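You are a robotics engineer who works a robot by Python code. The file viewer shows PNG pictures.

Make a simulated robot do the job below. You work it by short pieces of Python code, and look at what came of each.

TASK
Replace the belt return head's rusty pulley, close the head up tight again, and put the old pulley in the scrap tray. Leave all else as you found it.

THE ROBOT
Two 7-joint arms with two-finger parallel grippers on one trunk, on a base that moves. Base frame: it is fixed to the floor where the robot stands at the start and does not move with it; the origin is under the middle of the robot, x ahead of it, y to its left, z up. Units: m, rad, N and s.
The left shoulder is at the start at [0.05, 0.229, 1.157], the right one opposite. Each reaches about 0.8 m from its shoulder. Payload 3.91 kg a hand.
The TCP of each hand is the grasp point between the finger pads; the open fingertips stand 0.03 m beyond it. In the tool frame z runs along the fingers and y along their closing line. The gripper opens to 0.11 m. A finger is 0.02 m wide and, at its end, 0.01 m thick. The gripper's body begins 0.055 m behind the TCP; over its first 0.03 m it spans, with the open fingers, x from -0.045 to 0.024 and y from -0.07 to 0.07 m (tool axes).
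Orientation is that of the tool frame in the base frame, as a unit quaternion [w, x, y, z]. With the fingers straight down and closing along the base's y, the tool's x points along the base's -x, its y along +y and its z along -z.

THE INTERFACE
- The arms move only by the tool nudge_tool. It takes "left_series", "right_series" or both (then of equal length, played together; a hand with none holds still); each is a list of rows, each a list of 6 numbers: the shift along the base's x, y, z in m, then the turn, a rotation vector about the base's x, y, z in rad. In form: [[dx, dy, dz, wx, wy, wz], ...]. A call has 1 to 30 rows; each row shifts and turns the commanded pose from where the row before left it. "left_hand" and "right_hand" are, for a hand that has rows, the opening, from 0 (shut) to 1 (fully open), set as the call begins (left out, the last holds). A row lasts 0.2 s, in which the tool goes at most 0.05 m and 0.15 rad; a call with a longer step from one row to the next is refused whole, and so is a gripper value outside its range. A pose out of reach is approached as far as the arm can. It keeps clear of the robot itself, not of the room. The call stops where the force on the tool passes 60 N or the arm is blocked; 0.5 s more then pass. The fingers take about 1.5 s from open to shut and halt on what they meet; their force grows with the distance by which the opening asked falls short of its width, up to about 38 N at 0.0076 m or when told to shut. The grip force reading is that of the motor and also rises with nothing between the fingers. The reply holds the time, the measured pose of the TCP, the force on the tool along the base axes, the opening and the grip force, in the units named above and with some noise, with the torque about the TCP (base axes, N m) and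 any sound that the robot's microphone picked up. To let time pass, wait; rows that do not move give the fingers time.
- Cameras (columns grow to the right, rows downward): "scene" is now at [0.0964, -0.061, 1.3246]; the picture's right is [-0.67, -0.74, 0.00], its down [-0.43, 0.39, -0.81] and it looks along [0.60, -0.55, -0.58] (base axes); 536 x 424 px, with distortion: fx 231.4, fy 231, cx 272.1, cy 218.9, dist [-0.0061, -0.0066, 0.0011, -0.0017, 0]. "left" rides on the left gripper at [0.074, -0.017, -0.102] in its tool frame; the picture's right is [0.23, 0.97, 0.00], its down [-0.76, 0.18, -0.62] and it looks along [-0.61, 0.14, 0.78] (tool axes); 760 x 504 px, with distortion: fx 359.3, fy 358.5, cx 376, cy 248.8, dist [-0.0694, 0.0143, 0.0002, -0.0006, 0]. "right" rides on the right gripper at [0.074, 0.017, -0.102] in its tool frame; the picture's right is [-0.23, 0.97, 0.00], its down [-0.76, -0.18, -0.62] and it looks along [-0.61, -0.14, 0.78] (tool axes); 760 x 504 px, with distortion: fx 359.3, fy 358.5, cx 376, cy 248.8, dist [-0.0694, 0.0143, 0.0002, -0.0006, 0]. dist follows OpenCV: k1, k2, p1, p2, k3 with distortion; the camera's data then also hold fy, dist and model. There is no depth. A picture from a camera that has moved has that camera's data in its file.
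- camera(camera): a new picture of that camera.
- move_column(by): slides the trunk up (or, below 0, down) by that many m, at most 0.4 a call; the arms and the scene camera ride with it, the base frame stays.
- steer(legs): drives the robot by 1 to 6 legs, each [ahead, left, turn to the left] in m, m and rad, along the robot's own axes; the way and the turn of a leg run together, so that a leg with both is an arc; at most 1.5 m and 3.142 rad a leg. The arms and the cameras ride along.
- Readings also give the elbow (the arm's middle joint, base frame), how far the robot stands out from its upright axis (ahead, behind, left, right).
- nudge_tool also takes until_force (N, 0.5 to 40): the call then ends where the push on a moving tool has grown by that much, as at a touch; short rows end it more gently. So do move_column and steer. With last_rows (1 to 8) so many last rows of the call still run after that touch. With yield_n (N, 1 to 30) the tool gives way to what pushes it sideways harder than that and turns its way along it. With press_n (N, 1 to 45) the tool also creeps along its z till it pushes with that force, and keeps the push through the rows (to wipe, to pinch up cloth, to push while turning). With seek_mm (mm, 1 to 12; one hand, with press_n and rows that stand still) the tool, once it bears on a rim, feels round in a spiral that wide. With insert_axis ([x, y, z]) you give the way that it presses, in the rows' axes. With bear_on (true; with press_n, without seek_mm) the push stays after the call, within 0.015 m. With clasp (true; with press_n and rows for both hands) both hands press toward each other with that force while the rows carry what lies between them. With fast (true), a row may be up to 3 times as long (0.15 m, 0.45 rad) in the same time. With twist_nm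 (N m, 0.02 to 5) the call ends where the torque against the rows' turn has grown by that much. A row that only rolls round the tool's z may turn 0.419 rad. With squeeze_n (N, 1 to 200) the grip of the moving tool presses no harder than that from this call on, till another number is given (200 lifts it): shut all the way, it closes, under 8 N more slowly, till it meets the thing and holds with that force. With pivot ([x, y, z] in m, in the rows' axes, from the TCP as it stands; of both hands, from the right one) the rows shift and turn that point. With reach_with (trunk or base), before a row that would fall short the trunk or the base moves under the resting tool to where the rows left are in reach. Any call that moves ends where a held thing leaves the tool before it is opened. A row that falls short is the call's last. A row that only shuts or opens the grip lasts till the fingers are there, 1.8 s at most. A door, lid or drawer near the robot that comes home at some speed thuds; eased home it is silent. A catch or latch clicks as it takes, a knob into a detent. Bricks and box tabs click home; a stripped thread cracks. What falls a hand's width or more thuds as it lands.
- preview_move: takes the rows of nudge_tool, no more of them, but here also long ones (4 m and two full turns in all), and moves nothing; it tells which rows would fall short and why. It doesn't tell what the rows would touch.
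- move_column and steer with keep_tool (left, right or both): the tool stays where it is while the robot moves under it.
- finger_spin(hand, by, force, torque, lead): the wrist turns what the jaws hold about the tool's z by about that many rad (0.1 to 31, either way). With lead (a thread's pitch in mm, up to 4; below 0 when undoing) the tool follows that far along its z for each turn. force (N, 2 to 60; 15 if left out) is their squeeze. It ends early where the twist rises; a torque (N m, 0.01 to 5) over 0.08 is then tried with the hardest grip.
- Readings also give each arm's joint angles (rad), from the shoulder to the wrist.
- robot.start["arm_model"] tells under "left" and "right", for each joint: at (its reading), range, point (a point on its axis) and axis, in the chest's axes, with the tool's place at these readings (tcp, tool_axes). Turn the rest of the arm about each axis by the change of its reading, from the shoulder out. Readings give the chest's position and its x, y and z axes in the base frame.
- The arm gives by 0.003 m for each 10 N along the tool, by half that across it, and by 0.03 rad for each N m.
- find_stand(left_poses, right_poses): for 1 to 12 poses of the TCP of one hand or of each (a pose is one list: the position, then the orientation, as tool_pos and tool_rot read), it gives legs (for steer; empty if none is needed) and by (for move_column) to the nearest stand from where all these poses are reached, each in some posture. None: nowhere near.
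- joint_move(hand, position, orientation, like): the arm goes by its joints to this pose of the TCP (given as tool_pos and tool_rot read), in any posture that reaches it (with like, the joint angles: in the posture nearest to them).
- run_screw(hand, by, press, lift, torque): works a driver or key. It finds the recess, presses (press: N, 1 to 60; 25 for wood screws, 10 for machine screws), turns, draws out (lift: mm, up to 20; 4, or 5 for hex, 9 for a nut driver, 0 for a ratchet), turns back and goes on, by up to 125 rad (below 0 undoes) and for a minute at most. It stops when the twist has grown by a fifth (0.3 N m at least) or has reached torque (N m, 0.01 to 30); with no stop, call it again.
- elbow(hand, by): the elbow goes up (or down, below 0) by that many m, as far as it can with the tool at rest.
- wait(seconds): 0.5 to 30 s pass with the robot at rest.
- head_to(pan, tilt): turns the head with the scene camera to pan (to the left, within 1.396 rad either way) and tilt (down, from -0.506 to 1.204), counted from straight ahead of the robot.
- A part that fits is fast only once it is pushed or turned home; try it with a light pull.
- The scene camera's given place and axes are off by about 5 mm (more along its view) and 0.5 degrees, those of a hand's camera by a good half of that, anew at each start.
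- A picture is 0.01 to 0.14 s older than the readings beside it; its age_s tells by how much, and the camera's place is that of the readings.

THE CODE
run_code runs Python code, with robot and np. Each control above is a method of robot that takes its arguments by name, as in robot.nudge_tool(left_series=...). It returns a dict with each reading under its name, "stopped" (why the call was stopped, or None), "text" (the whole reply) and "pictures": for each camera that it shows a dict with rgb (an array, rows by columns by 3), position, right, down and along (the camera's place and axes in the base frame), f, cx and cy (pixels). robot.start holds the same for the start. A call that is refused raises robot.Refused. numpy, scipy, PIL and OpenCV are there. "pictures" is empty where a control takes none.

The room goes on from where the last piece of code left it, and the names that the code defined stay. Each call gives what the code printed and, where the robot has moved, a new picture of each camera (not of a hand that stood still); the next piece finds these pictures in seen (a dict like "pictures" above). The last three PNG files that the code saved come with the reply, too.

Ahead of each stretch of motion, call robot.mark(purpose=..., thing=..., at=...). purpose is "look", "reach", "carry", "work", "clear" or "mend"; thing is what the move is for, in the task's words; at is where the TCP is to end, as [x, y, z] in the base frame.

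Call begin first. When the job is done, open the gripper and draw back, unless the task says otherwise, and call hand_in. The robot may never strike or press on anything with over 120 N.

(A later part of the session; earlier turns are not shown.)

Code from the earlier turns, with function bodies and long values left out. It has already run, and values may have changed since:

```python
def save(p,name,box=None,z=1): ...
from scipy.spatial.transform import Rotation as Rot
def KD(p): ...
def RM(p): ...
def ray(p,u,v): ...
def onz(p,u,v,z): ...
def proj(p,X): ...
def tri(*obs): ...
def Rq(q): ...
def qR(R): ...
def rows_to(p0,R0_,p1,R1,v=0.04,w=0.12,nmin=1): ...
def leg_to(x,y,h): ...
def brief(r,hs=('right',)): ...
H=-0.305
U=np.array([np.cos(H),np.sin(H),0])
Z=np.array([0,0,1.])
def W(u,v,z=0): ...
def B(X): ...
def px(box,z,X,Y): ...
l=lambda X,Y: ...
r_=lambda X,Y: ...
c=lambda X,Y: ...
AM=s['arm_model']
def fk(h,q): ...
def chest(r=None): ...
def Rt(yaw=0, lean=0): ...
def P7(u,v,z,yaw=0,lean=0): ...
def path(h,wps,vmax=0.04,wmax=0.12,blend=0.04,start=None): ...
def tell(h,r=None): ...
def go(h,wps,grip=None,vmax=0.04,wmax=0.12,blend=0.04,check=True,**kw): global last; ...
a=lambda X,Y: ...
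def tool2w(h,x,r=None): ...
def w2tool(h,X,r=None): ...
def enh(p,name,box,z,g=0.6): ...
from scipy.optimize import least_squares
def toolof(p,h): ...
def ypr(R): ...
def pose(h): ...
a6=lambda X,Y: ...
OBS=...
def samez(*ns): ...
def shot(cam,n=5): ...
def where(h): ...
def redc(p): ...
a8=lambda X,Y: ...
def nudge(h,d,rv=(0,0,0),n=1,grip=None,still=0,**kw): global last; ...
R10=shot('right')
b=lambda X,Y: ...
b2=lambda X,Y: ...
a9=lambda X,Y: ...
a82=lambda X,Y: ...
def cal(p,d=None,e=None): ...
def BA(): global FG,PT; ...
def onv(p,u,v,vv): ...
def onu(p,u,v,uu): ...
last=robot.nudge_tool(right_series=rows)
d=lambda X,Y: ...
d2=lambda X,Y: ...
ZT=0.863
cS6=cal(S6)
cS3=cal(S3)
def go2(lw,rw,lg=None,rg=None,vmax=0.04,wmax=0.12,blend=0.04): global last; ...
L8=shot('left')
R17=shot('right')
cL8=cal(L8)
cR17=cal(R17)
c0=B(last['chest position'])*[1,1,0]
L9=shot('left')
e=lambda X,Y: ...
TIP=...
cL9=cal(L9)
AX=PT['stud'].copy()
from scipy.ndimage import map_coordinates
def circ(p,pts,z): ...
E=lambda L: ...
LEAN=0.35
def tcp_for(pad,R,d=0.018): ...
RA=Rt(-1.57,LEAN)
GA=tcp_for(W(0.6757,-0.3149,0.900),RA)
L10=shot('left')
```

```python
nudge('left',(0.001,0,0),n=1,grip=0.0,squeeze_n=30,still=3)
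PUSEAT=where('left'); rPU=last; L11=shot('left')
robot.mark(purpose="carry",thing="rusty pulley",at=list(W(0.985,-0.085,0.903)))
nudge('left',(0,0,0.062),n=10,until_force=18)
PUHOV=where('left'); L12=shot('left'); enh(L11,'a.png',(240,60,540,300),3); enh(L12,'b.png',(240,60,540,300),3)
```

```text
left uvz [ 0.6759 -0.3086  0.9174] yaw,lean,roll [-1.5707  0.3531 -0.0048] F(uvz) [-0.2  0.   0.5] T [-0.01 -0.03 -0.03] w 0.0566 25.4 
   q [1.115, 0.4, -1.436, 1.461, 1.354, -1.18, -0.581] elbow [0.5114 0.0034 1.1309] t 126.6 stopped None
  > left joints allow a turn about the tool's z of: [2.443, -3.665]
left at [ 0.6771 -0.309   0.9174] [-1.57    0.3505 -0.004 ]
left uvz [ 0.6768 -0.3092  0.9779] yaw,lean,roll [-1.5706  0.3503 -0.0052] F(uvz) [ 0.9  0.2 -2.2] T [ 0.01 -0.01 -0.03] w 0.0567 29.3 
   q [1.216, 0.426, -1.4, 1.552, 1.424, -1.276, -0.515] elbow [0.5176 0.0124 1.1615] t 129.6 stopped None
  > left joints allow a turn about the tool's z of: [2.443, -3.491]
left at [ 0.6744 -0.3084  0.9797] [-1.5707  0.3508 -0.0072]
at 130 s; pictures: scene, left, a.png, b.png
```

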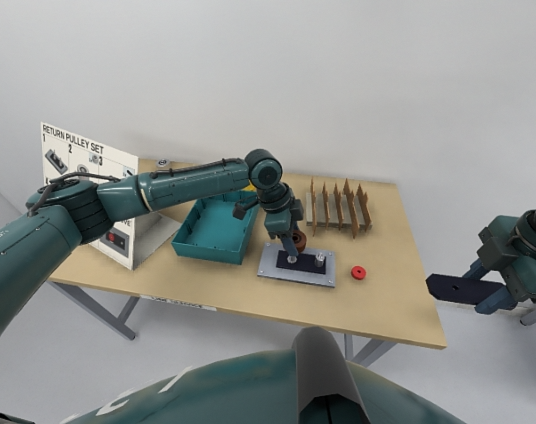

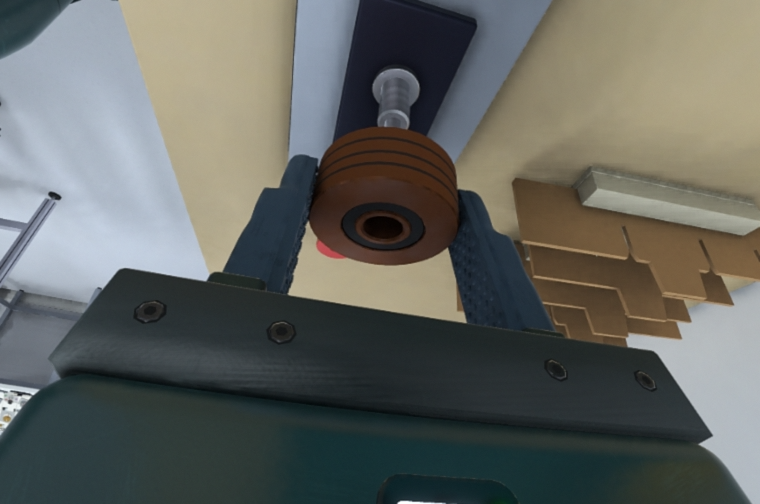

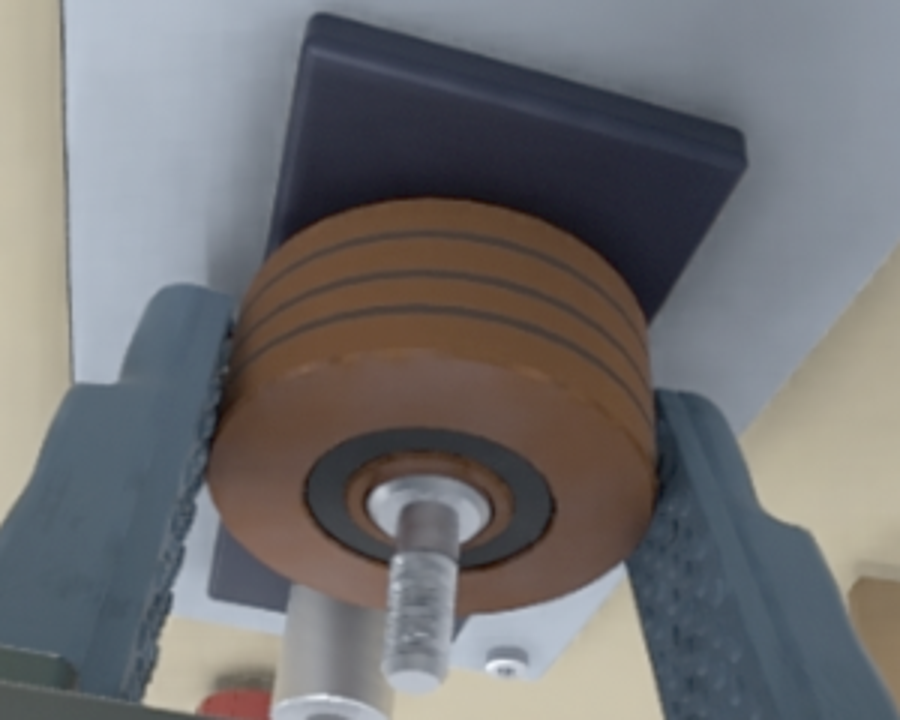

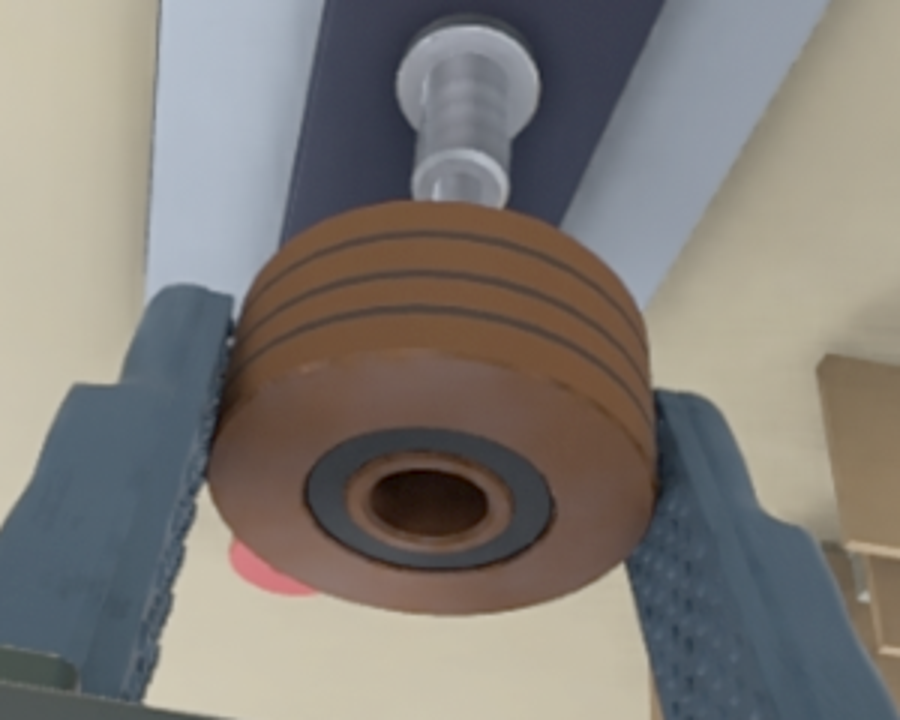

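```python
go('left',[(W(0.70,-0.25,1.03),Rt(-0.5,LEAN))])
t=W(0.345,-0.545)
last=robot.steer(legs=[leg_to(t[0],t[1],H-0.2)],keep_tool='left'); tell('left');tell('right');print(B(last['chest position']),last['robot x, y, heading'][2]-H)
go('left',[(W(0.895,-0.125,1.0),Rt(0.4,LEAN))],vmax=0.03)
L13=shot('left'); save(np.ascontiguousarray(L13['rgb'][::-1,::-1]),'a.png',(100,170,660,504),2.6)
```

```text
left uvz [ 0.7013 -0.2504  1.0285] yaw,lean,roll [-0.4982  0.3441  0.0021] F(uvz) [-0.4 -0.4 -1.5] T [0.01 0.01 0.01] w 0.0564 30.4 
   q [1.267, 0.545, -1.346, 1.763, 1.114, -1.412, 0.668] elbow [0.5081 0.0454 1.1799] t 132.3 stopped None
  > left joints allow a turn about the tool's z of: [3.84, -3.316]
left uvz [ 0.7005 -0.2504  1.0304] yaw,lean,roll [-0.496   0.3512  0.0003] F(uvz) [-0.3 -0.1 -2.6] T [ 0.02  0.03 -0.01] w 0.0563 30.4 
   q [1.093, 1.431, -1.274, 2.384, 1.192, -1.208, 0.632] elbow [0.4865 0.0345 1.2331] t 139.4 stopped stopped in leg 1: the robot was blocked (the scanner: something stands in the base's way); the commanded pose is now the measured one
  > stops so far: 1
  > stopped in leg 1: the robot was blocked (the scanner: something stands in the base's way); the commanded pose is now the measured one
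right uvz [ 0.6039 -0.8151  1.071 ] yaw,lean,roll [ 1.4033 -0.0017  0.001 ] F(uvz) [ 0.4  0.2 -0.9] T [-0.01 -0.03 -0.02] w 0.0436 30.3 
   q [1.126, 1.297, -1.068, 2.267, 1.527, -1.703, -0.6] elbow [ 0.3841 -1.0156  1.2213] t 139.4 stopped stopped in leg 1: the robot was blocked (the scanner: something stands in the base's way); the commanded pose is now the measured one
  > stops so far: 1
  > stopped in leg 1: the robot was blocked (the scanner: something stands in the base's way); the commanded pose is now the measured one
[ 0.3084 -0.4786  1.257 ] -0.131
left uvz [ 0.8959 -0.1257  0.999 ] yaw,lean,roll [ 0.3988  0.3499 -0.0024] F(uvz) [ 0.2  0.5 -1.7] T [-0.03  0.01  0.  ] w 0.0563 30.1 
   q [1.152, 1.1, -1.248, 1.538, 1.096, -1.309, 0.991] elbow [ 0.5687 -0.0121  1.1988] t 141.9 stopped None
  > left joints allow a turn about the tool's z of: [4.014, -2.094]
  > stops so far: 1
at 142 s; pictures: scene, right, left, a.png
```

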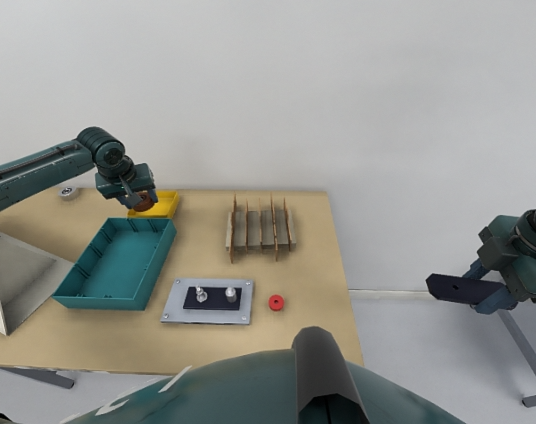

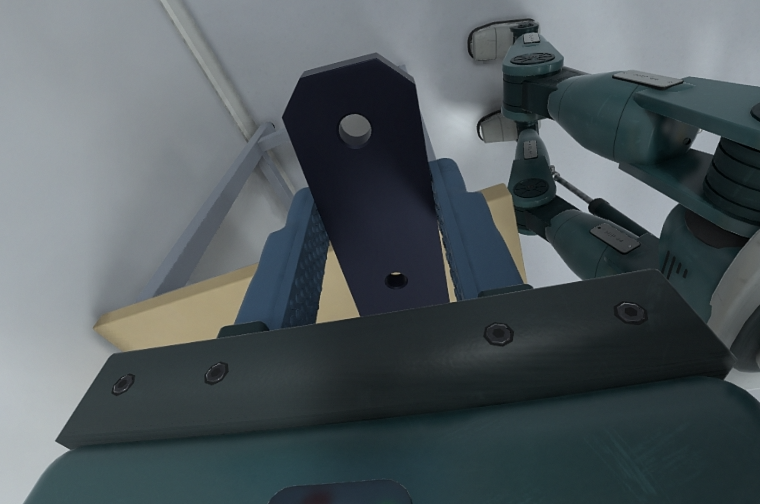

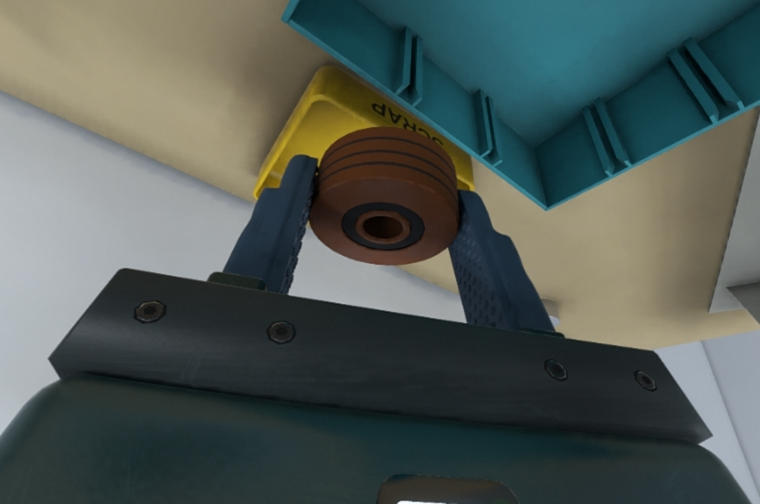

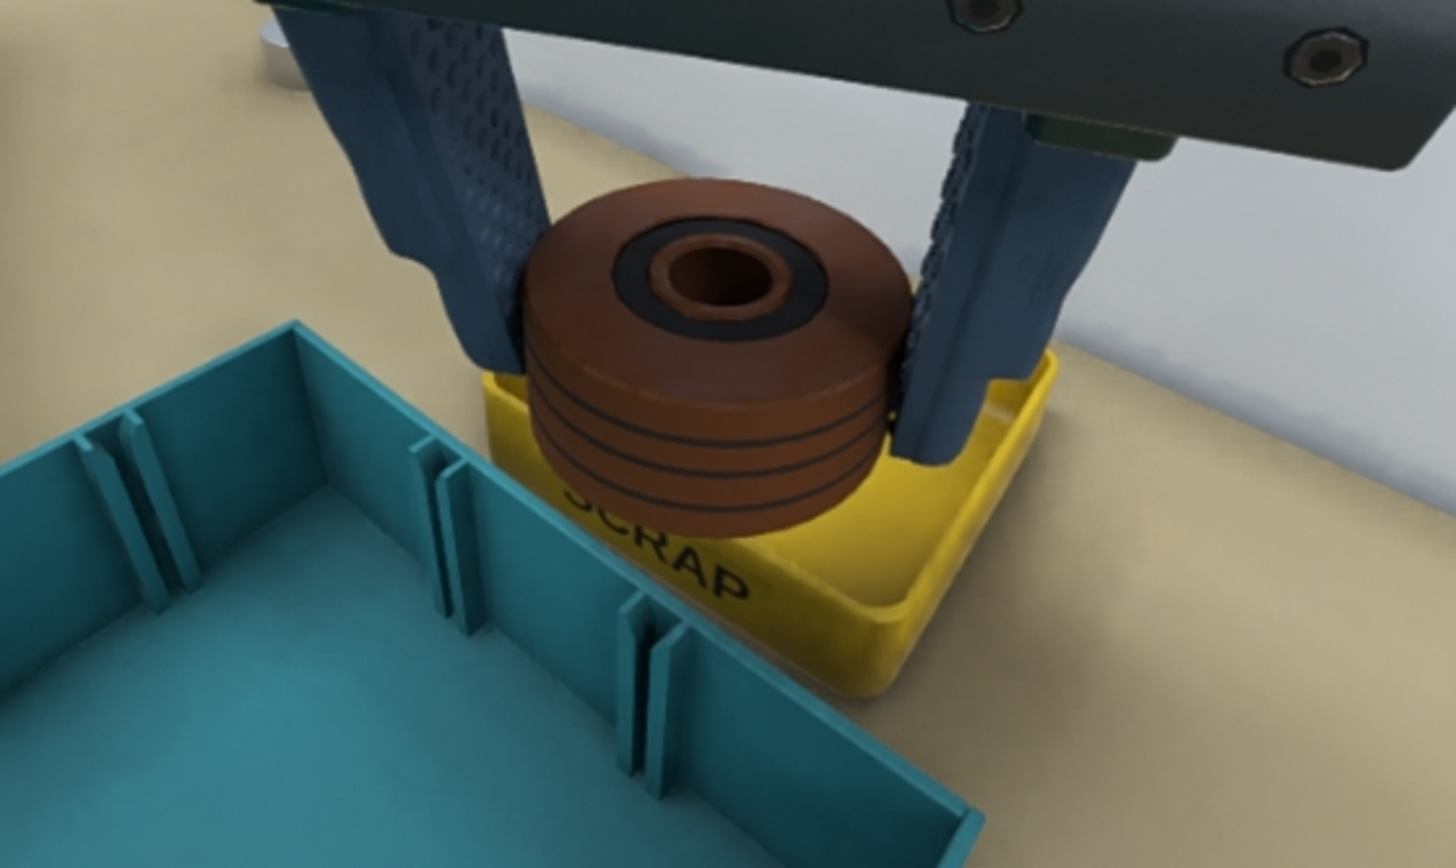

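```python
S8=shot('scene',8); cS8=cal(S8); cL13=cal(L13)
f=lambda X,Y:(759-px((100,170),2.6,X,Y)[0],503-px((100,170),2.6,X,Y)[1])
print('NR foot',B(onz(cL13,*f(872,698),ZT)))
for z in(0.895,0.90):
    print([B(onz(cL13,*f(*q),z)) for q in((893,617),(480,380),(1056,356))])
print('teal',[B(onz(cL13,*f(*q),0.924)) for q in((297,320),(985,817))])
save(S8,'a.png',(40,170,200,240),9)
```

```text
NR foot [ 0.937  -0.1533  0.863 ]
[array([ 0.9364, -0.1528,  0.895 ]), array([ 0.9309, -0.0297,  0.895 ]), array([ 1.0486, -0.1506,  0.895 ])]
[array([ 0.9327, -0.1537,  0.9   ]), array([ 0.9273, -0.0341,  0.9   ]), array([ 1.0417, -0.1516,  0.9   ])]
teal [array([ 0.8961, -0.0067,  0.924 ]), array([ 0.8924, -0.1858,  0.924 ])]
at 142 s; pictures: a.png
```

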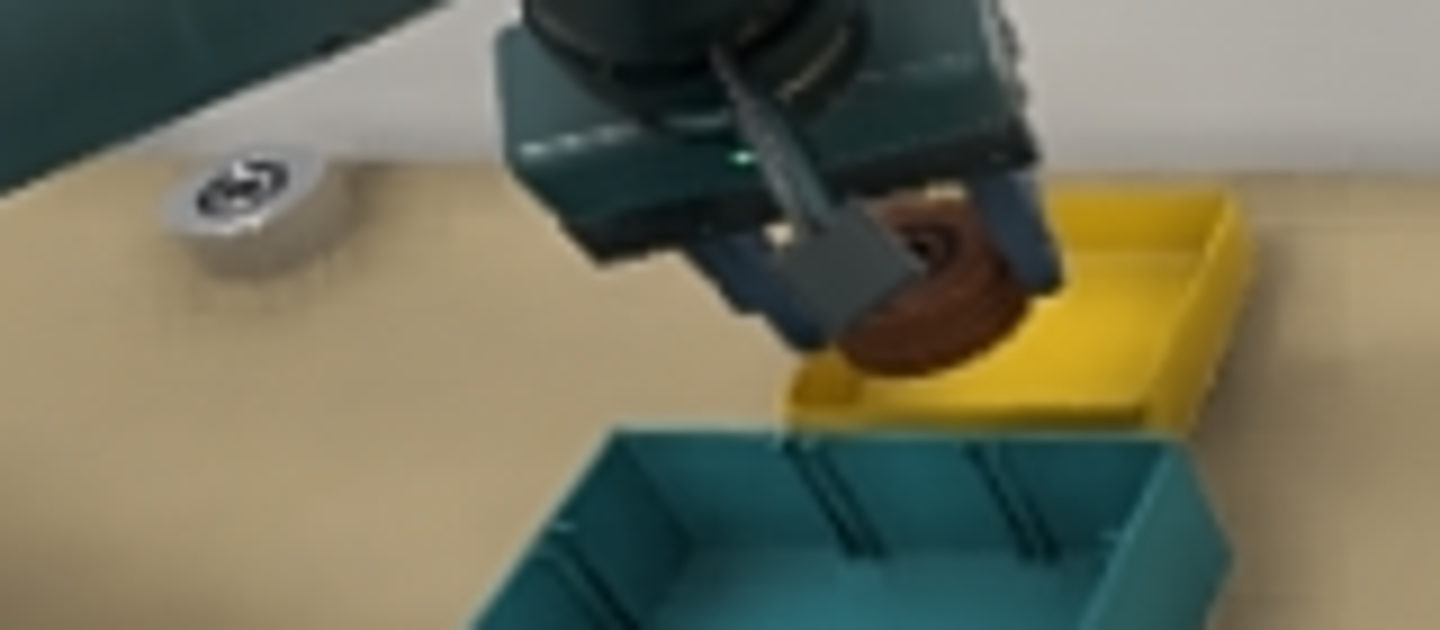

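```python
RB=Rt(0.4,LEAN); GB=tcp_for(W(0.988,-0.091,0.895),RB)
go('left',[(GB+Z*0.075,RB),(GB,RB)],vmax=0.025,blend=0.025)
nudge('left',(0,0,-0.018),n=8,until_force=3.5)
where('left')
```

```text
left uvz [ 0.9829 -0.0936  0.9113] yaw,lean,roll [0.4057 0.3483 0.0046] F(uvz) [ 0.   0.2 -2.7] T [-0.01 -0.   -0.01] w 0.0563 30.4 
   q [1.114, 0.74, -1.216, 0.792, 1.096, -1.075, 0.632] elbow [ 0.6311 -0.0915  1.1573] t 144.1 stopped None
  > left joints allow a turn about the tool's z of: [3.665, -2.443]
  > stops so far: 1
left uvz [ 0.9841 -0.0956  0.8972] yaw,lean,roll [0.4062 0.3505 0.0024] F(uvz) [-0.4 -0.4  0.9] T [-0.05 -0.06  0.03] w 0.0563 30.5 
   q [1.094, 0.717, -1.211, 0.752, 1.094, -1.044, 0.62] elbow [ 0.6315 -0.0987  1.1502] t 146.3 stopped stopped in row 8 (left hand): the force on the tool changed by as much as was asked; the commanded pose now lies on the row's line, as far along as the tool got
  > left joints allow a turn about the tool's z of: [3.665, -2.443]
  > stops so far: 1
  > stopped in row 8 (left hand): the force on the tool changed by as much as was asked; the commanded pose now lies on the row's line, as far along as the tool got
left at [ 0.9832 -0.0935  0.8985] [ 0.4057  0.3486 -0.    ]
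at 146 s; pictures: scene, left
```

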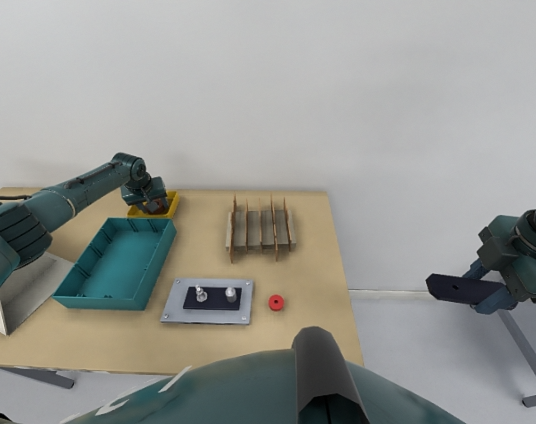

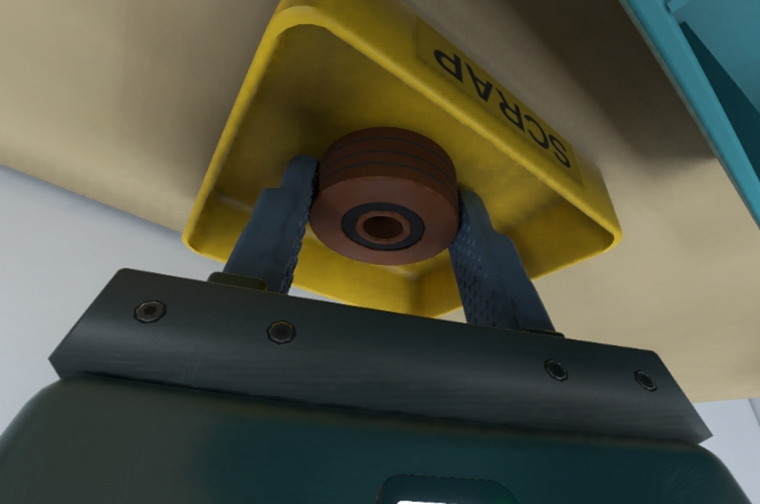

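```python
robot.mark(purpose="clear",thing="rusty pulley in the scrap tray",at=list(W(0.765,-0.355,1.24)))
nudge('left',(0,0,0),n=1,grip=0.068)
go('left',[(W(0.975,-0.097,0.99),RB),(W(0.765,-0.355,1.24),Rt(0.6,LEAN))],blend=0.04)
print(last['stands out'])
S9=shot('scene'); save(S9,'a.png',(0,140,330,340),4)
X,er=tri((cS6,*px((130,145),10,326,173)),(cS8,*px((40,170),9,243,189)));print(B(X),er)
print(B(onz(cS6,*px((130,145),10,326,173),0.891)),B(onz(cS8,*px((40,170),9,243,189),0.891)))
```

```text
left uvz [ 0.9842 -0.0957  0.8972] yaw,lean,roll [ 0.3985  0.35   -0.0003] F(uvz) [0.  0.2 0.3] T [-0.   -0.02 -0.01] w 0.0684 0.0 
   q [1.093, 0.717, -1.21, 0.752, 1.096, -1.042, 0.609] elbow [ 0.6315 -0.0987  1.1502] t 146.9 stopped None
  > left joints allow a turn about the tool's z of: [3.665, -2.443]
  > stops so far: 1
left uvz [ 0.7649 -0.3525  1.2388] yaw,lean,roll [0.6017 0.3483 0.0049] F(uvz) [-0.4 -0.2  0.4] T [ 0.03 -0.03 -0.03] w 0.0684 0.1 
   q [2.059, 0.698, -1.625, 1.913, 1.684, -1.819, 1.906] elbow [ 0.6317 -0.1025  1.3754] t 150.4 stopped None
  > left joints allow a turn about the tool's z of: [4.887, -1.047]
  > stops so far: 1
[0.479, 0.295, 0.472, 0.589]
[1.0614 0.2515 0.8913] [np.float64(0.001375025742674509), np.float64(0.001375025742674553)]
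[1.0641 0.2535 0.891 ] [1.0597 0.2497 0.891 ]
at 150 s; pictures: scene, left, a.png
```

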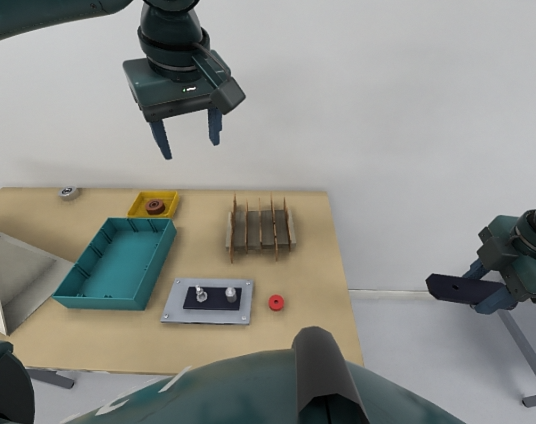

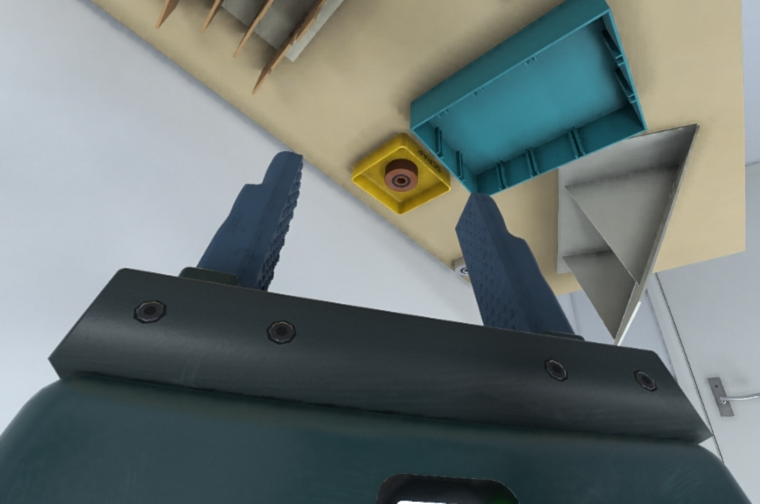

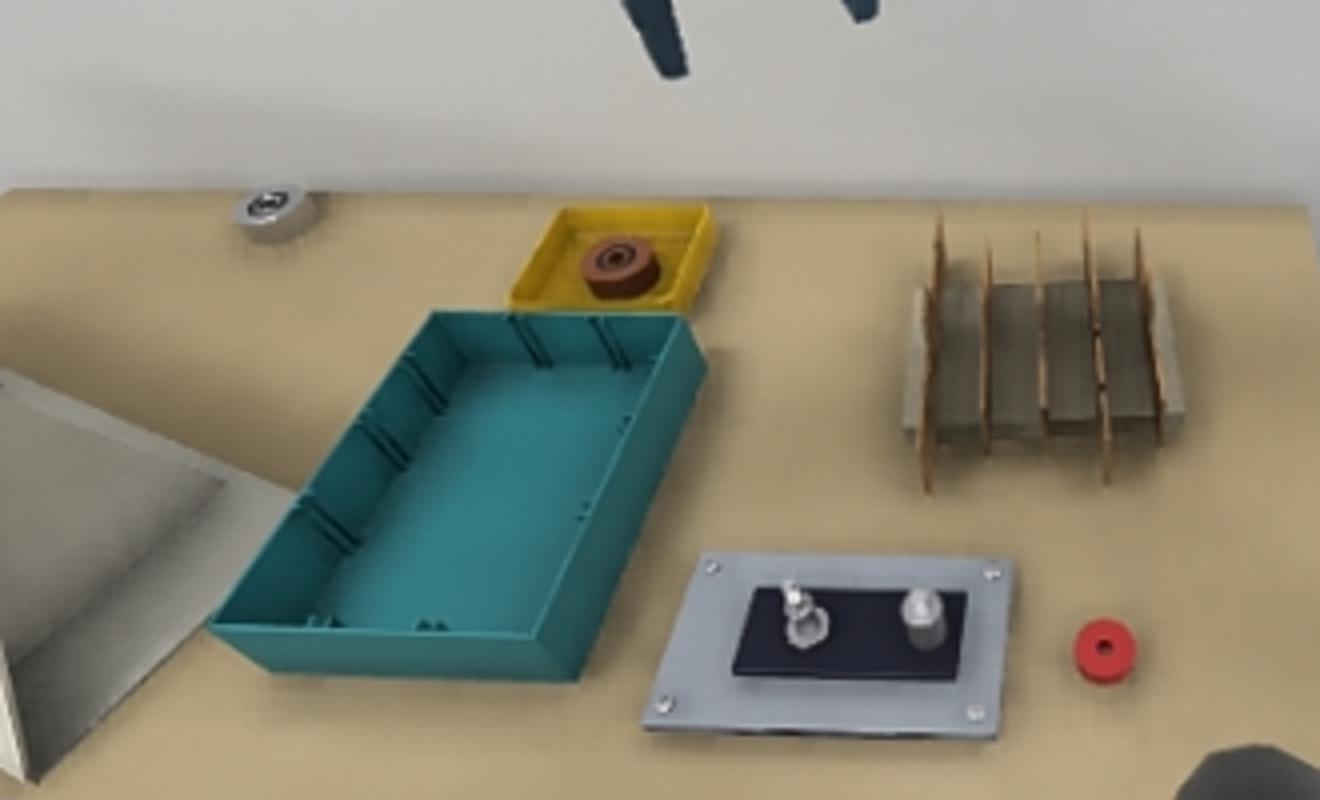

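```python
print('conveyor feet',B(onz(cal(R10),93,281,0)),B(onz(cal(R10),89,336,0)))
def ik(h,p,R,cpos,hd,q0,elb=None):
    C=Rot.from_euler('z',hd).as_matrix(); lo,hi=np.array(AM[h]['range']).T
    def f(q):
        a_,Rm,pts,_=fk(h,q)
        r=[*(cpos+C@a_-p)*100,*(Rot.from_matrix(C@Rm)*R.inv()).as_rotvec()*20]
        r+=list((q-q0)*0.05) if elb is None else [((pts[3][2]-(pts[1][2]+pts[5][2])/2)-elb)*3]
        return r
    o=least_squares(f,np.clip(q0,lo+1e-3,hi-1e-3),bounds=(lo,hi)); a_,Rm,pts,_=fk(h,o.x)
    return o.x,np.linalg.norm(cpos+C@a_-p),B(cpos+pts@C.T)
SH=np.array([np.array([0.59,0.102,0.863])*(1-a_)*(1-b_)+np.array([0.733,0.5,0.863])*a_*(1-b_)+np.array([0.7275,0.051,1.129])*(1-a_)*b_+np.array([0.87,0.447,1.129])*a_*b_ for a_ in np.linspace(0,1,25) for b_ in np.linspace(0,1,16)]+[np.array([0.768,0.037,0.87])*(1-a_)+np.array([0.91,0.435,0.87])*a_ for a_ in np.linspace(0,1,20)])
def segd(a_,b_): return min(np.linalg.norm(SH-(a_+(b_-a_)*t),axis=1).min() for t in np.linspace(0,1,20))
RC=Rt(-0.2,LEAN); NP_=W(1.062,0.2515,0.882); GC=tcp_for(NP_,RC)
for st in((0.60,0.885,-1.92),(0.62,0.89,-1.85)):
  print(st)
  for elb in(-0.05,0,0.05):
    q=np.array([1.1,0.9,-1.2,0.8,1.1,-1.1,1.0])
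    for P in(W(0.97,0.2,1.2),W(1.01,0.21,1.07),GC+Z*0.06,GC):
        q,er,pts=ik('left',P,RC,W(st[0],st[1],1.257),H+st[2],q,elb)
        print(elb,B(P).round(3),round(er,4),q.round(2),'elbow',pts[3].round(3),'sheet',round(min(segd(pts[1],pts[3]),segd(pts[3],pts[5])),3))
def simlegs(p0,tg):
    out=[];legs=[]
    for p1 in tg:
        t=p1[2]-p0[2];c_,s_=np.cos(p0[2]),np.sin(p0[2]);Rr=np.array([[c_,-s_],[s_,c_]]);dd=Rr.T@(np.array(p1[:2])-p0[:2])
        Vm=lambda t:np.eye(2) if abs(t)<1e-6 else np.array([[np.sin(t),-(1-np.cos(t))],[1-np.cos(t),np.sin(t)]])/t
        a_=np.linalg.solve(Vm(t),dd);legs.append([float(a_[0]),float(a_[1]),float(t)])
        out+=[np.r_[np.array(p0[:2])+Rr@Vm(t*k)@a_*k,p0[2]+t*k] for k in np.linspace(0,1,25)];p0=p1
    return legs,np.array(out)
def stand(): return np.r_[B(last['chest position'])[:2],np.arctan2(last['chest axes'][0][1],last['chest axes'][0][0])-H]
def checkdrive(tg):
    p0=stand();legs,tr=simlegs(p0,tg);print(np.round(legs,3))
    print('bench leg dist',np.linalg.norm(tr[:,:2]-[0.62,0.532],axis=1).min(),np.linalg.norm(tr[:,:2]-[0.593,-0.626],axis=1).min())
    for k in('left_tool_pos','left_elbow','right_tool_pos','right_elbow'):
        x=Rot.from_euler('z',-p0[2]).apply(B(last[k])-[p0[0],p0[1],0])
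        X=np.array([Rot.from_euler('z',t[2]).apply(x)+[t[0],t[1],0] for t in tr])
        print(k,'u range',X[:,0].min().round(3),X[:,0].max().round(3),'vmax',X[:,1].max().round(3),'sheet',min(np.linalg.norm(SH-y,axis=1).min() for y in X).round(3),'end',X[-1])
    return legs
legs=checkdrive([(0.24,0.55,-0.25),(0.60,0.885,-1.92)])
```

```text
conveyor feet [-0.7505  0.2884  0.    ] [-1.1936  0.2983  0.    ]
(0.6, 0.885, -1.92)
-0.05 [0.97 0.2  1.2 ] 0.0 [ 1.57  0.92 -1.04  0.87  0.83 -1.96  1.45] elbow [0.95  0.489 1.268] sheet 0.166
-0.05 [1.01 0.21 1.07] 0.0 [ 1.18  1.03 -0.87  0.98  0.85 -1.73  1.5 ] elbow [0.985 0.518 1.203] sheet 0.136
-0.05 [1.056 0.253 0.959] 0.0 [ 0.67  1.09 -0.52  1.08  0.8  -1.54  1.51] elbow [1.014 0.565 1.147] sheet 0.136
-0.05 [1.056 0.253 0.899] 0.0 [ 0.6   0.97 -0.45  0.95  0.7  -1.43  1.48] elbow [0.994 0.564 1.117] sheet 0.127
0 [0.97 0.2  1.2 ] 0.0 [ 1.9   0.95 -1.75  0.87  1.3  -1.78  1.55] elbow [0.961 0.502 1.318] sheet 0.213
0 [1.01 0.21 1.07] 0.0 [ 1.54  1.1  -1.55  0.98  1.21 -1.57  1.6 ] elbow [0.995 0.52  1.253] sheet 0.166
0 [1.056 0.253 0.959] 0.0 [ 1.01  1.21 -1.16  1.08  1.1  -1.38  1.62] elbow [1.027 0.558 1.197] sheet 0.148
0 [1.056 0.253 0.899] 0.0 [ 0.88  1.12 -1.09  0.95  1.06 -1.27  1.61] elbow [1.011 0.552 1.167] sheet 0.134
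0.05 [0.97 0.2  1.2 ] 0.0 [ 2.18  0.86 -2.41  0.87  1.74 -1.57  1.56] elbow [0.947 0.511 1.368] sheet 0.249
0.05 [1.01 0.21 1.07] 0.0 [ 1.91  1.04 -2.24  0.98  1.57 -1.38  1.64] elbow [0.985 0.516 1.303] sheet 0.187
0.05 [1.056 0.253 0.959] 0.0 [ 1.56  1.21 -2.    1.08  1.41 -1.2   1.69] elbow [1.021 0.544 1.247] sheet 0.157
0.05 [1.056 0.253 0.899] 0.0 [ 1.35  1.13 -1.92  0.95  1.43 -1.08  1.69] elbow [1.005 0.532 1.217] sheet 0.136
(0.62, 0.89, -1.85)
-0.05 [0.97 0.2  1.2 ] 0.0 [ 1.57  0.71 -0.92  0.73  0.67 -1.95  1.41] elbow [0.941 0.49  1.268] sheet 0.162
-0.05 [1.01 0.21 1.07] 0.0 [ 1.26  0.86 -0.91  0.88  0.79 -1.74  1.5 ] elbow [0.985 0.518 1.203] sheet 0.136
-0.05 [1.056 0.253 0.959] 0.0 [ 0.86  0.97 -0.71  1.02  0.78 -1.55  1.54] elbow [1.023 0.565 1.147] sheet 0.141
-0.05 [1.056 0.253 0.899] 0.0 [ 0.77  0.86 -0.61  0.89  0.67 -1.44  1.5 ] elbow [1.001 0.564 1.117] sheet 0.131
0 [0.97 0.2  1.2 ] 0.0 [ 1.84  0.77 -1.67  0.73  1.28 -1.77  1.54] elbow [0.956 0.503 1.318] sheet 0.213
0 [1.01 0.21 1.07] 0.0 [ 1.55  0.92 -1.56  0.88  1.22 -1.57  1.61] elbow [0.997 0.519 1.253] sheet 0.167
0 [1.056 0.253 0.959] 0.0 [ 1.18  1.07 -1.33  1.02  1.11 -1.39  1.65] elbow [1.036 0.557 1.197] sheet 0.153
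0 [1.056 0.253 0.899] 0.0 [ 1.04  0.98 -1.27  0.89  1.08 -1.28  1.64] elbow [1.018 0.552 1.167] sheet 0.138
0.05 [0.97 0.2  1.2 ] 0.0 [ 2.09  0.67 -2.4   0.73  1.84 -1.56  1.54] elbow [0.94  0.512 1.368] sheet 0.249
0.05 [1.01 0.21 1.07] 0.0 [ 1.84  0.86 -2.21  0.88  1.63 -1.37  1.64] elbow [0.986 0.516 1.303] sheet 0.187
0.05 [1.056 0.253 0.959] 0.0 [ 1.57  1.05 -2.03  1.02  1.45 -1.2   1.71] elbow [1.029 0.543 1.247] sheet 0.16
0.05 [1.056 0.253 0.899] 0.0 [ 1.41  0.96 -2.02  0.89  1.49 -1.08  1.7 ] elbow [1.01  0.531 1.217] sheet 0.138
[[-0.263  0.997 -0.118]
 [-0.144  0.535 -1.67 ]]
bench leg dist 0.35356611828624074 0.32055360741158545
left_tool_pos u range 0.625 0.765 vmax 0.622 sheet 0.11 end [0.6249 0.412  1.2388]
left_elbow u range 0.601 0.904 vmax 0.885 sheet 0.251 end [0.8977 0.4883 1.3754]
right_tool_pos u range 0.19 0.604 vmax 0.669 sheet 0.176 end [0.2078 0.6688 1.071 ]
right_elbow u range -0.061 0.387 vmax 0.924 sheet 0.467 end [0.0584 0.9242 1.2207]
at 150 s; pictures: none, as the robot has not moved
```

```python
legs=checkdrive([(0.235,0.55,-0.25),(0.59,0.885,-1.92)])
robot.mark(purpose="reach",thing="new pulley",at=list(GC))
last=robot.steer(legs=legs); tell('left'); print(stand())
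last=robot.head_to(pan=0.85,tilt=0.75)
S10=shot('scene'); save(S10,'a.png',None,2.5)
```

```text
[[-0.268  0.996 -0.118]
 [-0.147  0.53  -1.67 ]]
bench leg dist 0.35427249399297145 0.32055360741158545
left_tool_pos u range 0.615 0.765 vmax 0.622 sheet 0.11 end [0.6149 0.412  1.2388]
left_elbow u range 0.597 0.895 vmax 0.885 sheet 0.25 end [0.8877 0.4883 1.3754]
right_tool_pos u range 0.181 0.604 vmax 0.669 sheet 0.18 end [0.1978 0.6688 1.071 ]
right_elbow u range -0.069 0.387 vmax 0.924 sheet 0.471 end [0.0484 0.9242 1.2207]
left uvz [0.6087 0.4228 1.2393] yaw,lean,roll [-1.1779  0.3459  0.0062] F(uvz) [-0.5 -0.6 -0.5] T [-0.01  0.02 -0.01] w 0.0684 0.1 
   q [2.058, 0.698, -1.623, 1.913, 1.682, -1.819, 1.906] elbow [0.8775 0.5021 1.3734] t 164.3 stopped None
  > stops so far: 1
  > cut short: leg 2
[ 0.5787  0.8936 -1.9098]
at 166 s; pictures: scene, right, left, a.png
```

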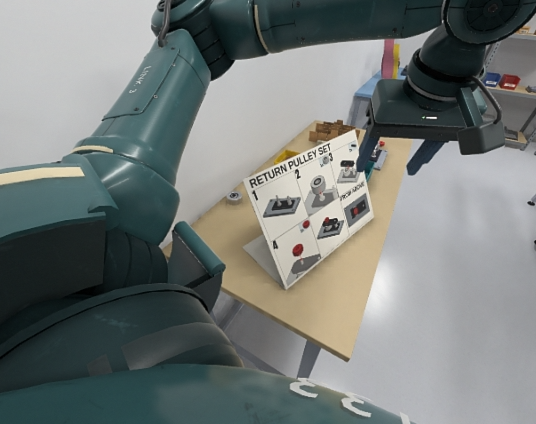

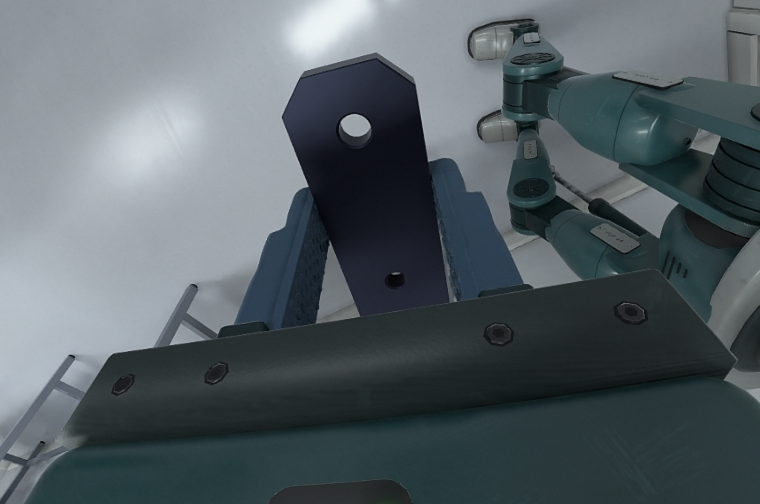

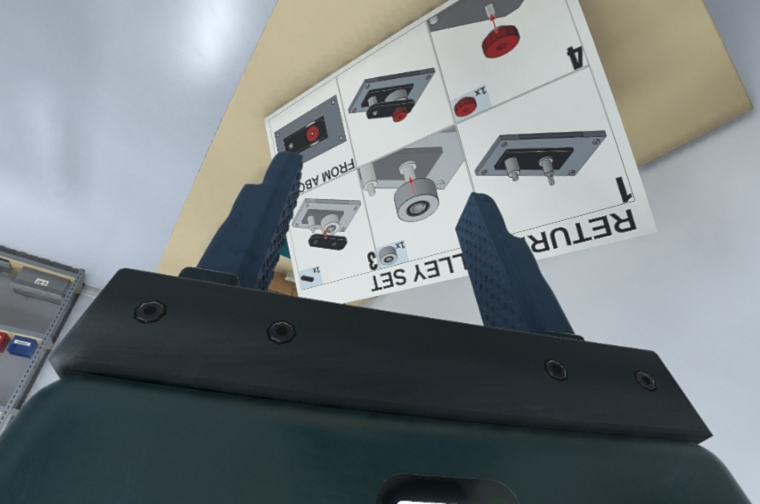

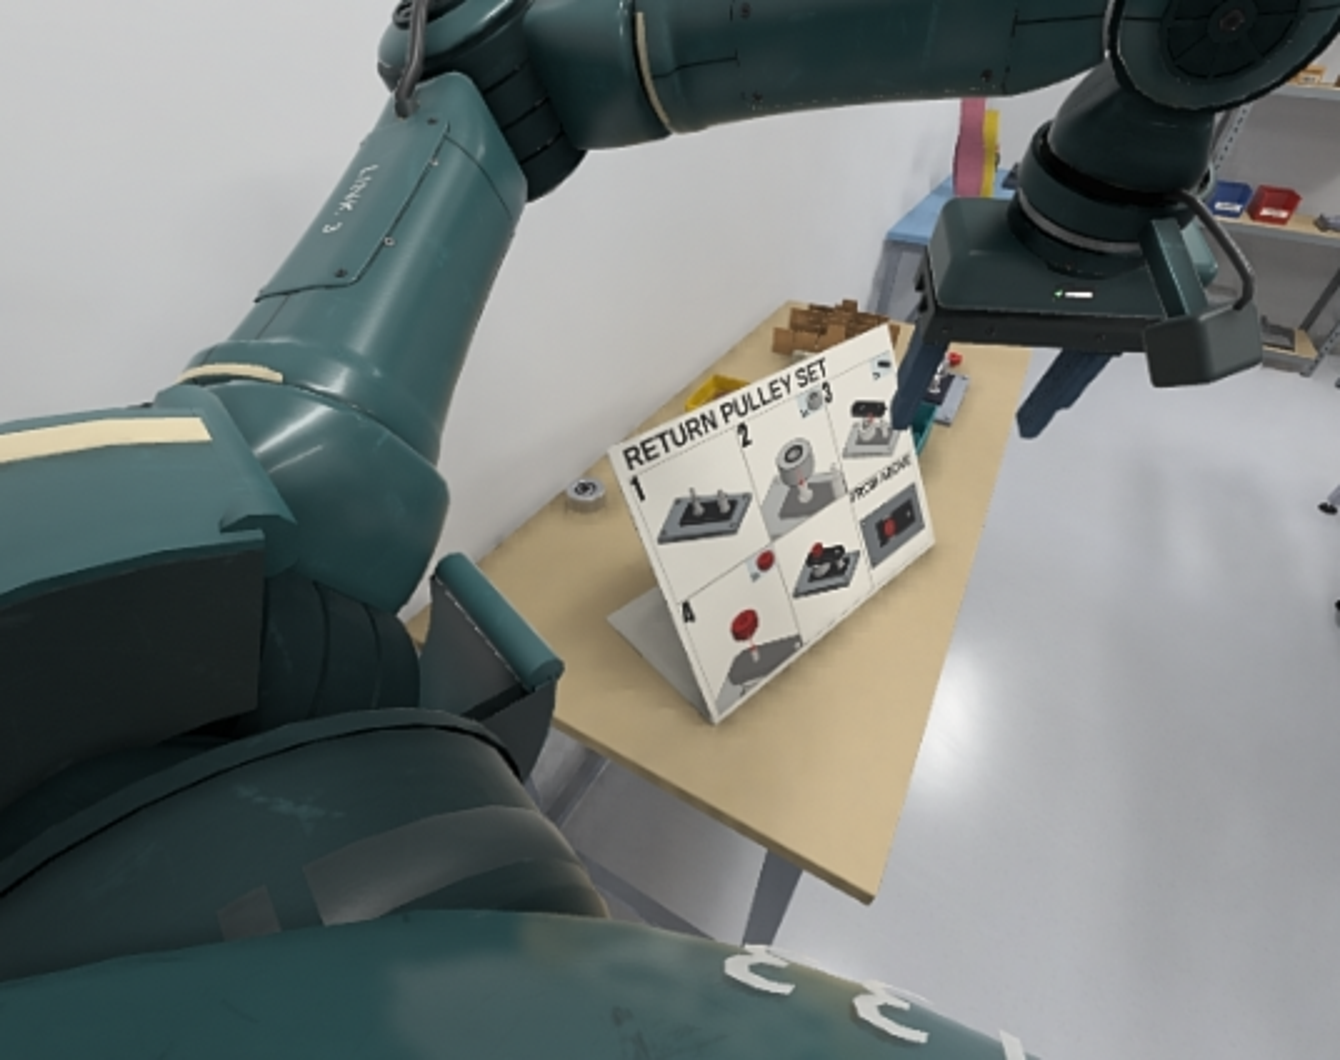

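```python
cS10=cal(S10); g=lambda X,Y:px((0,0),2.5,X,Y)
print(B(onz(cS10,*g(586,490),0.891)),B(onz(cS10,*g(715,726),ZT)),B(onz(cS10,*g(607,617),ZT)),B(onz(cS10,*g(935,545),ZT)))
print(B(tri((cS10,*g(608,446)),(cS6,41,121.5),(cS3,40,154))[0]),B(tri((cS10,*g(885,322)),(cS6,138.5,157),(cS3,176.2,184.7))[0]))
st=stand()
for elb in(-0.05,0,0.05):
    q=np.array([1.1,0.9,-1.2,0.8,1.1,-1.1,1.0])
    for P in(W(0.97,0.25,1.23),W(1.01,0.245,1.07),GC+Z*0.06,GC):
        q,er,pts=ik('left',P,RC,W(st[0],st[1],1.257),H+st[2],q,elb)
        print(elb,B(P).round(3),round(er,4),q.round(2),'elbow',pts[3].round(3),'sheet',round(min(segd(pts[1],pts[3]),segd(pts[3],pts[5])),3))
go('left',[(W(0.97,0.25,1.235),RC),(W(1.01,0.245,1.09),RC)],grip=0.078,vmax=0.035,blend=0.05)
```

```text
[1.0636 0.2583 0.891 ] [0.7333 0.4958 0.863 ] [0.9147 0.4271 0.863 ] [0.5882 0.0991 0.863 ]
[0.8704 0.4466 1.13  ] [0.7308 0.0525 1.1278]
-0.05 [0.97 0.25 1.23] 0.0 [ 1.72  1.07 -1.26  1.07  1.03 -2.01  1.52] elbow [0.973 0.53  1.288] sheet 0.204
-0.05 [1.01  0.245 1.07 ] 0.0 [ 1.1   1.13 -0.84  1.11  0.9  -1.74  1.53] elbow [0.992 0.552 1.203] sheet 0.139
-0.05 [1.056 0.253 0.959] 0.0 [ 0.74  1.04 -0.53  0.95  0.75 -1.51  1.42] elbow [0.985 0.566 1.147] sheet 0.119
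-0.05 [1.056 0.253 0.899] 0.0 [ 0.68  0.92 -0.42  0.81  0.63 -1.4   1.37] elbow [0.962 0.562 1.117] sheet 0.106
0 [0.97 0.25 1.23] 0.0 [ 2.09  1.07 -1.88  1.07  1.35 -1.84  1.6 ] elbow [0.978 0.545 1.333] sheet 0.242
0 [1.01  0.245 1.07 ] 0.0 [ 1.53  1.2  -1.55  1.11  1.21 -1.57  1.62] elbow [1.001 0.554 1.253] sheet 0.164
0 [1.056 0.253 0.959] 0.0 [ 1.07  1.17 -1.21  0.95  1.12 -1.35  1.54] elbow [0.999 0.56  1.197] sheet 0.134
0 [1.056 0.253 0.899] 0.0 [ 0.94  1.07 -1.15  0.81  1.09 -1.23  1.51] elbow [0.981 0.552 1.167] sheet 0.115
0.05 [0.97 0.25 1.23] 0.0 [ 2.39  0.96 -2.47  1.07  1.68 -1.64  1.61] elbow [0.965 0.557 1.383] sheet 0.273
0.05 [1.01  0.245 1.07 ] 0.0 [ 1.98  1.14 -2.26  1.11  1.51 -1.39  1.66] elbow [0.992 0.55  1.303] sheet 0.18
0.05 [1.056 0.253 0.959] 0.0 [ 1.57  1.16 -2.06  0.95  1.49 -1.16  1.59] elbow [0.992 0.546 1.247] sheet 0.143
0.05 [1.056 0.253 0.899] 0.0 [ 1.38  1.07 -2.04  0.81  1.57 -1.02  1.57] elbow [0.972 0.531 1.217] sheet 0.116
left uvz [1.0128 0.2456 1.0891] yaw,lean,roll [-0.1997  0.3517 -0.0028] F(uvz) [-0.1 -0.   0.4] T [ 0.    0.02 -0.02] w 0.0784 0.2 
   q [1.801, 1.192, -1.89, 1.112, 1.342, -1.529, 1.628] elbow [1.0028 0.555  1.2815] t 169.8 stopped None
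  > left joints allow a turn about the tool's z of: [4.538, -1.396]
  > stops so far: 1
at 170 s; pictures: scene, left
```

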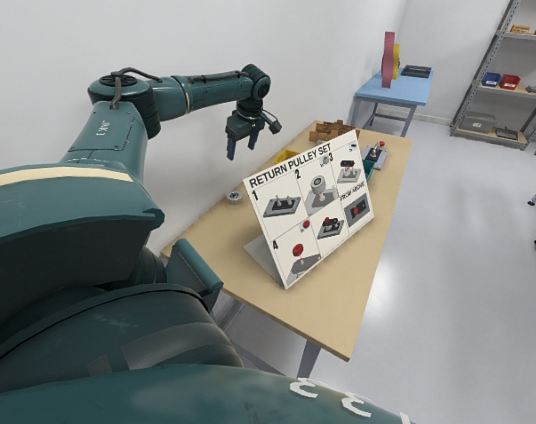

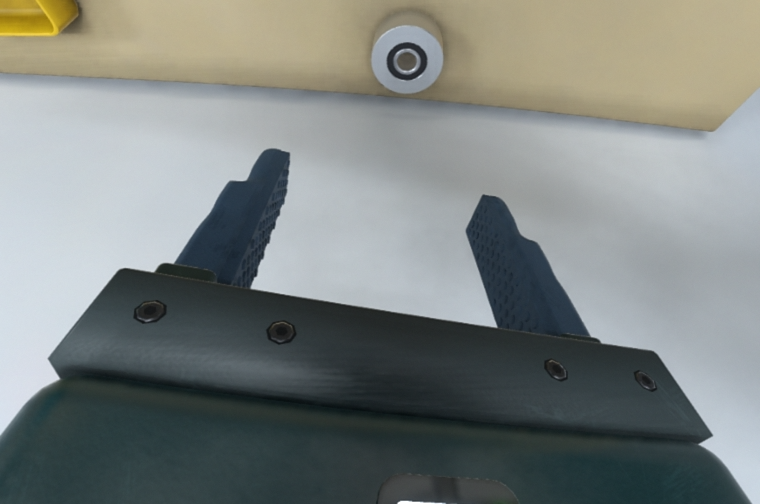

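```python
def ringfit(p,c0,z,rad,span=0.002,sign=0,n=72,ax=None,skip=None):
    """fit a circle (plane z) to the strongest radial edge near radius rad"""
    cp=cal(p); gimg=p['rgb'].astype(float).mean(2); c0=np.array(c0,float); c0[2]=z
    for it in range(3):
        Q=[]
        for a_ in np.linspace(0,2*np.pi,n,endpoint=False):
            dr=np.array([np.cos(a_),np.sin(a_),0]); rs=np.linspace(rad-span,rad+span,41)
            uv=proj(cp,c0+rs[:,None]*dr); val=map_coordinates(gimg,[uv[:,1],uv[:,0]],order=3,prefilter=False)
            gr=np.gradient(val); gr=np.abs(gr) if sign==0 else gr*sign
            k=np.argmax(gr); Q.append((c0+rs[k]*dr)[:2])
        Q=np.array(Q)
        o=least_squares(lambda x:(np.linalg.norm(Q-x[:2],axis=1)-x[2])/0.0002,[*c0[:2],rad],loss='cauchy',x_scale=1e-3)
        c0[:2]=o.x[:2]; rad=o.x[2]
    return c0,2*rad,np.median(np.abs(o.fun))*0.2
L14=shot('left')
c_,dm,er=ringfit(L14,onz(cal(L14),407,61,0.891),0.891,0.0158,sign=1); print(B(c_),dm,er)
print('back edge',B(onz(cal(L14),300,89,ZT)),B(onz(cal(L14),500,108,ZT)))
cc_,dm,er=ringfit(L9,AX,0.9098,0.0158,sign=1); print('old',B(cc_),dm,er)
NP_=np.r_[c_[:2],0.882]; GC=tcp_for(NP_,RC)
go('left',[(GC+Z*0.05-U*0.004,RC)],vmax=0.025)
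where('left')
L15=shot('left'); enh(L15,'a.png',(240,60,540,300),4)
for z in(0.887,0.889,0.891,0.893):
    a1=ringfit(L14,c_,z,0.0158,sign=1); a2=ringfit(L15,a1[0],z,0.0158,span=0.003,sign=1); print(z,B(a1[0]),a1[1:],B(a2[0]),a2[1:])
```

```text
[1.0624 0.251  0.891 ] 0.03108025511736365 0.10910523503069106
back edge [1.1117 0.1542 0.863 ] [1.1171 0.3432 0.863 ]
old [ 0.6755 -0.3148  0.9098] 0.03206859473979095 0.006266164378293526
left uvz [1.051  0.2512 0.9473] yaw,lean,roll [-0.2005  0.3507  0.0013] F(uvz) [-0.9  0.1  0.4] T [-0.   -0.03  0.  ] w 0.0784 0.0 
   q [1.475, 1.145, -1.944, 0.932, 1.445, -1.164, 1.6] elbow [0.9934 0.5422 1.2366] t 171.9 stopped None
  > left joints allow a turn about the tool's z of: [4.538, -1.396]
  > stops so far: 1
left at [1.0515 0.25   0.9481] [-0.2002  0.3521 -0.0008]
0.887 [1.0647 0.2511 0.887 ] (np.float64(0.031534222366477516), np.float64(0.10553367246647279)) [1.0644 0.2494 0.887 ] (np.float64(0.0314039851048341), np.float64(0.007133495363203027))
0.889 [1.0635 0.251  0.889 ] (np.float64(0.03130570660314946), np.float64(0.1020973331208293)) [1.0626 0.2495 0.889 ] (np.float64(0.030926899505894643), np.float64(0.005239695905617618))
0.891 [1.0624 0.251  0.891 ] (np.float64(0.03107672277676632), np.float64(0.10324267719395622)) [1.0608 0.2495 0.891 ] (np.float64(0.03044546823730935), np.float64(0.008517438740129717))
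0.893 [1.0612 0.251  0.893 ] (np.float64(0.03083262052869123), np.float64(0.10270051443595635)) [1.059  0.2495 0.893 ] (np.float64(0.029974206526332328), np.float64(0.009959909425137116))
at 172 s; pictures: scene, left, a.png
```

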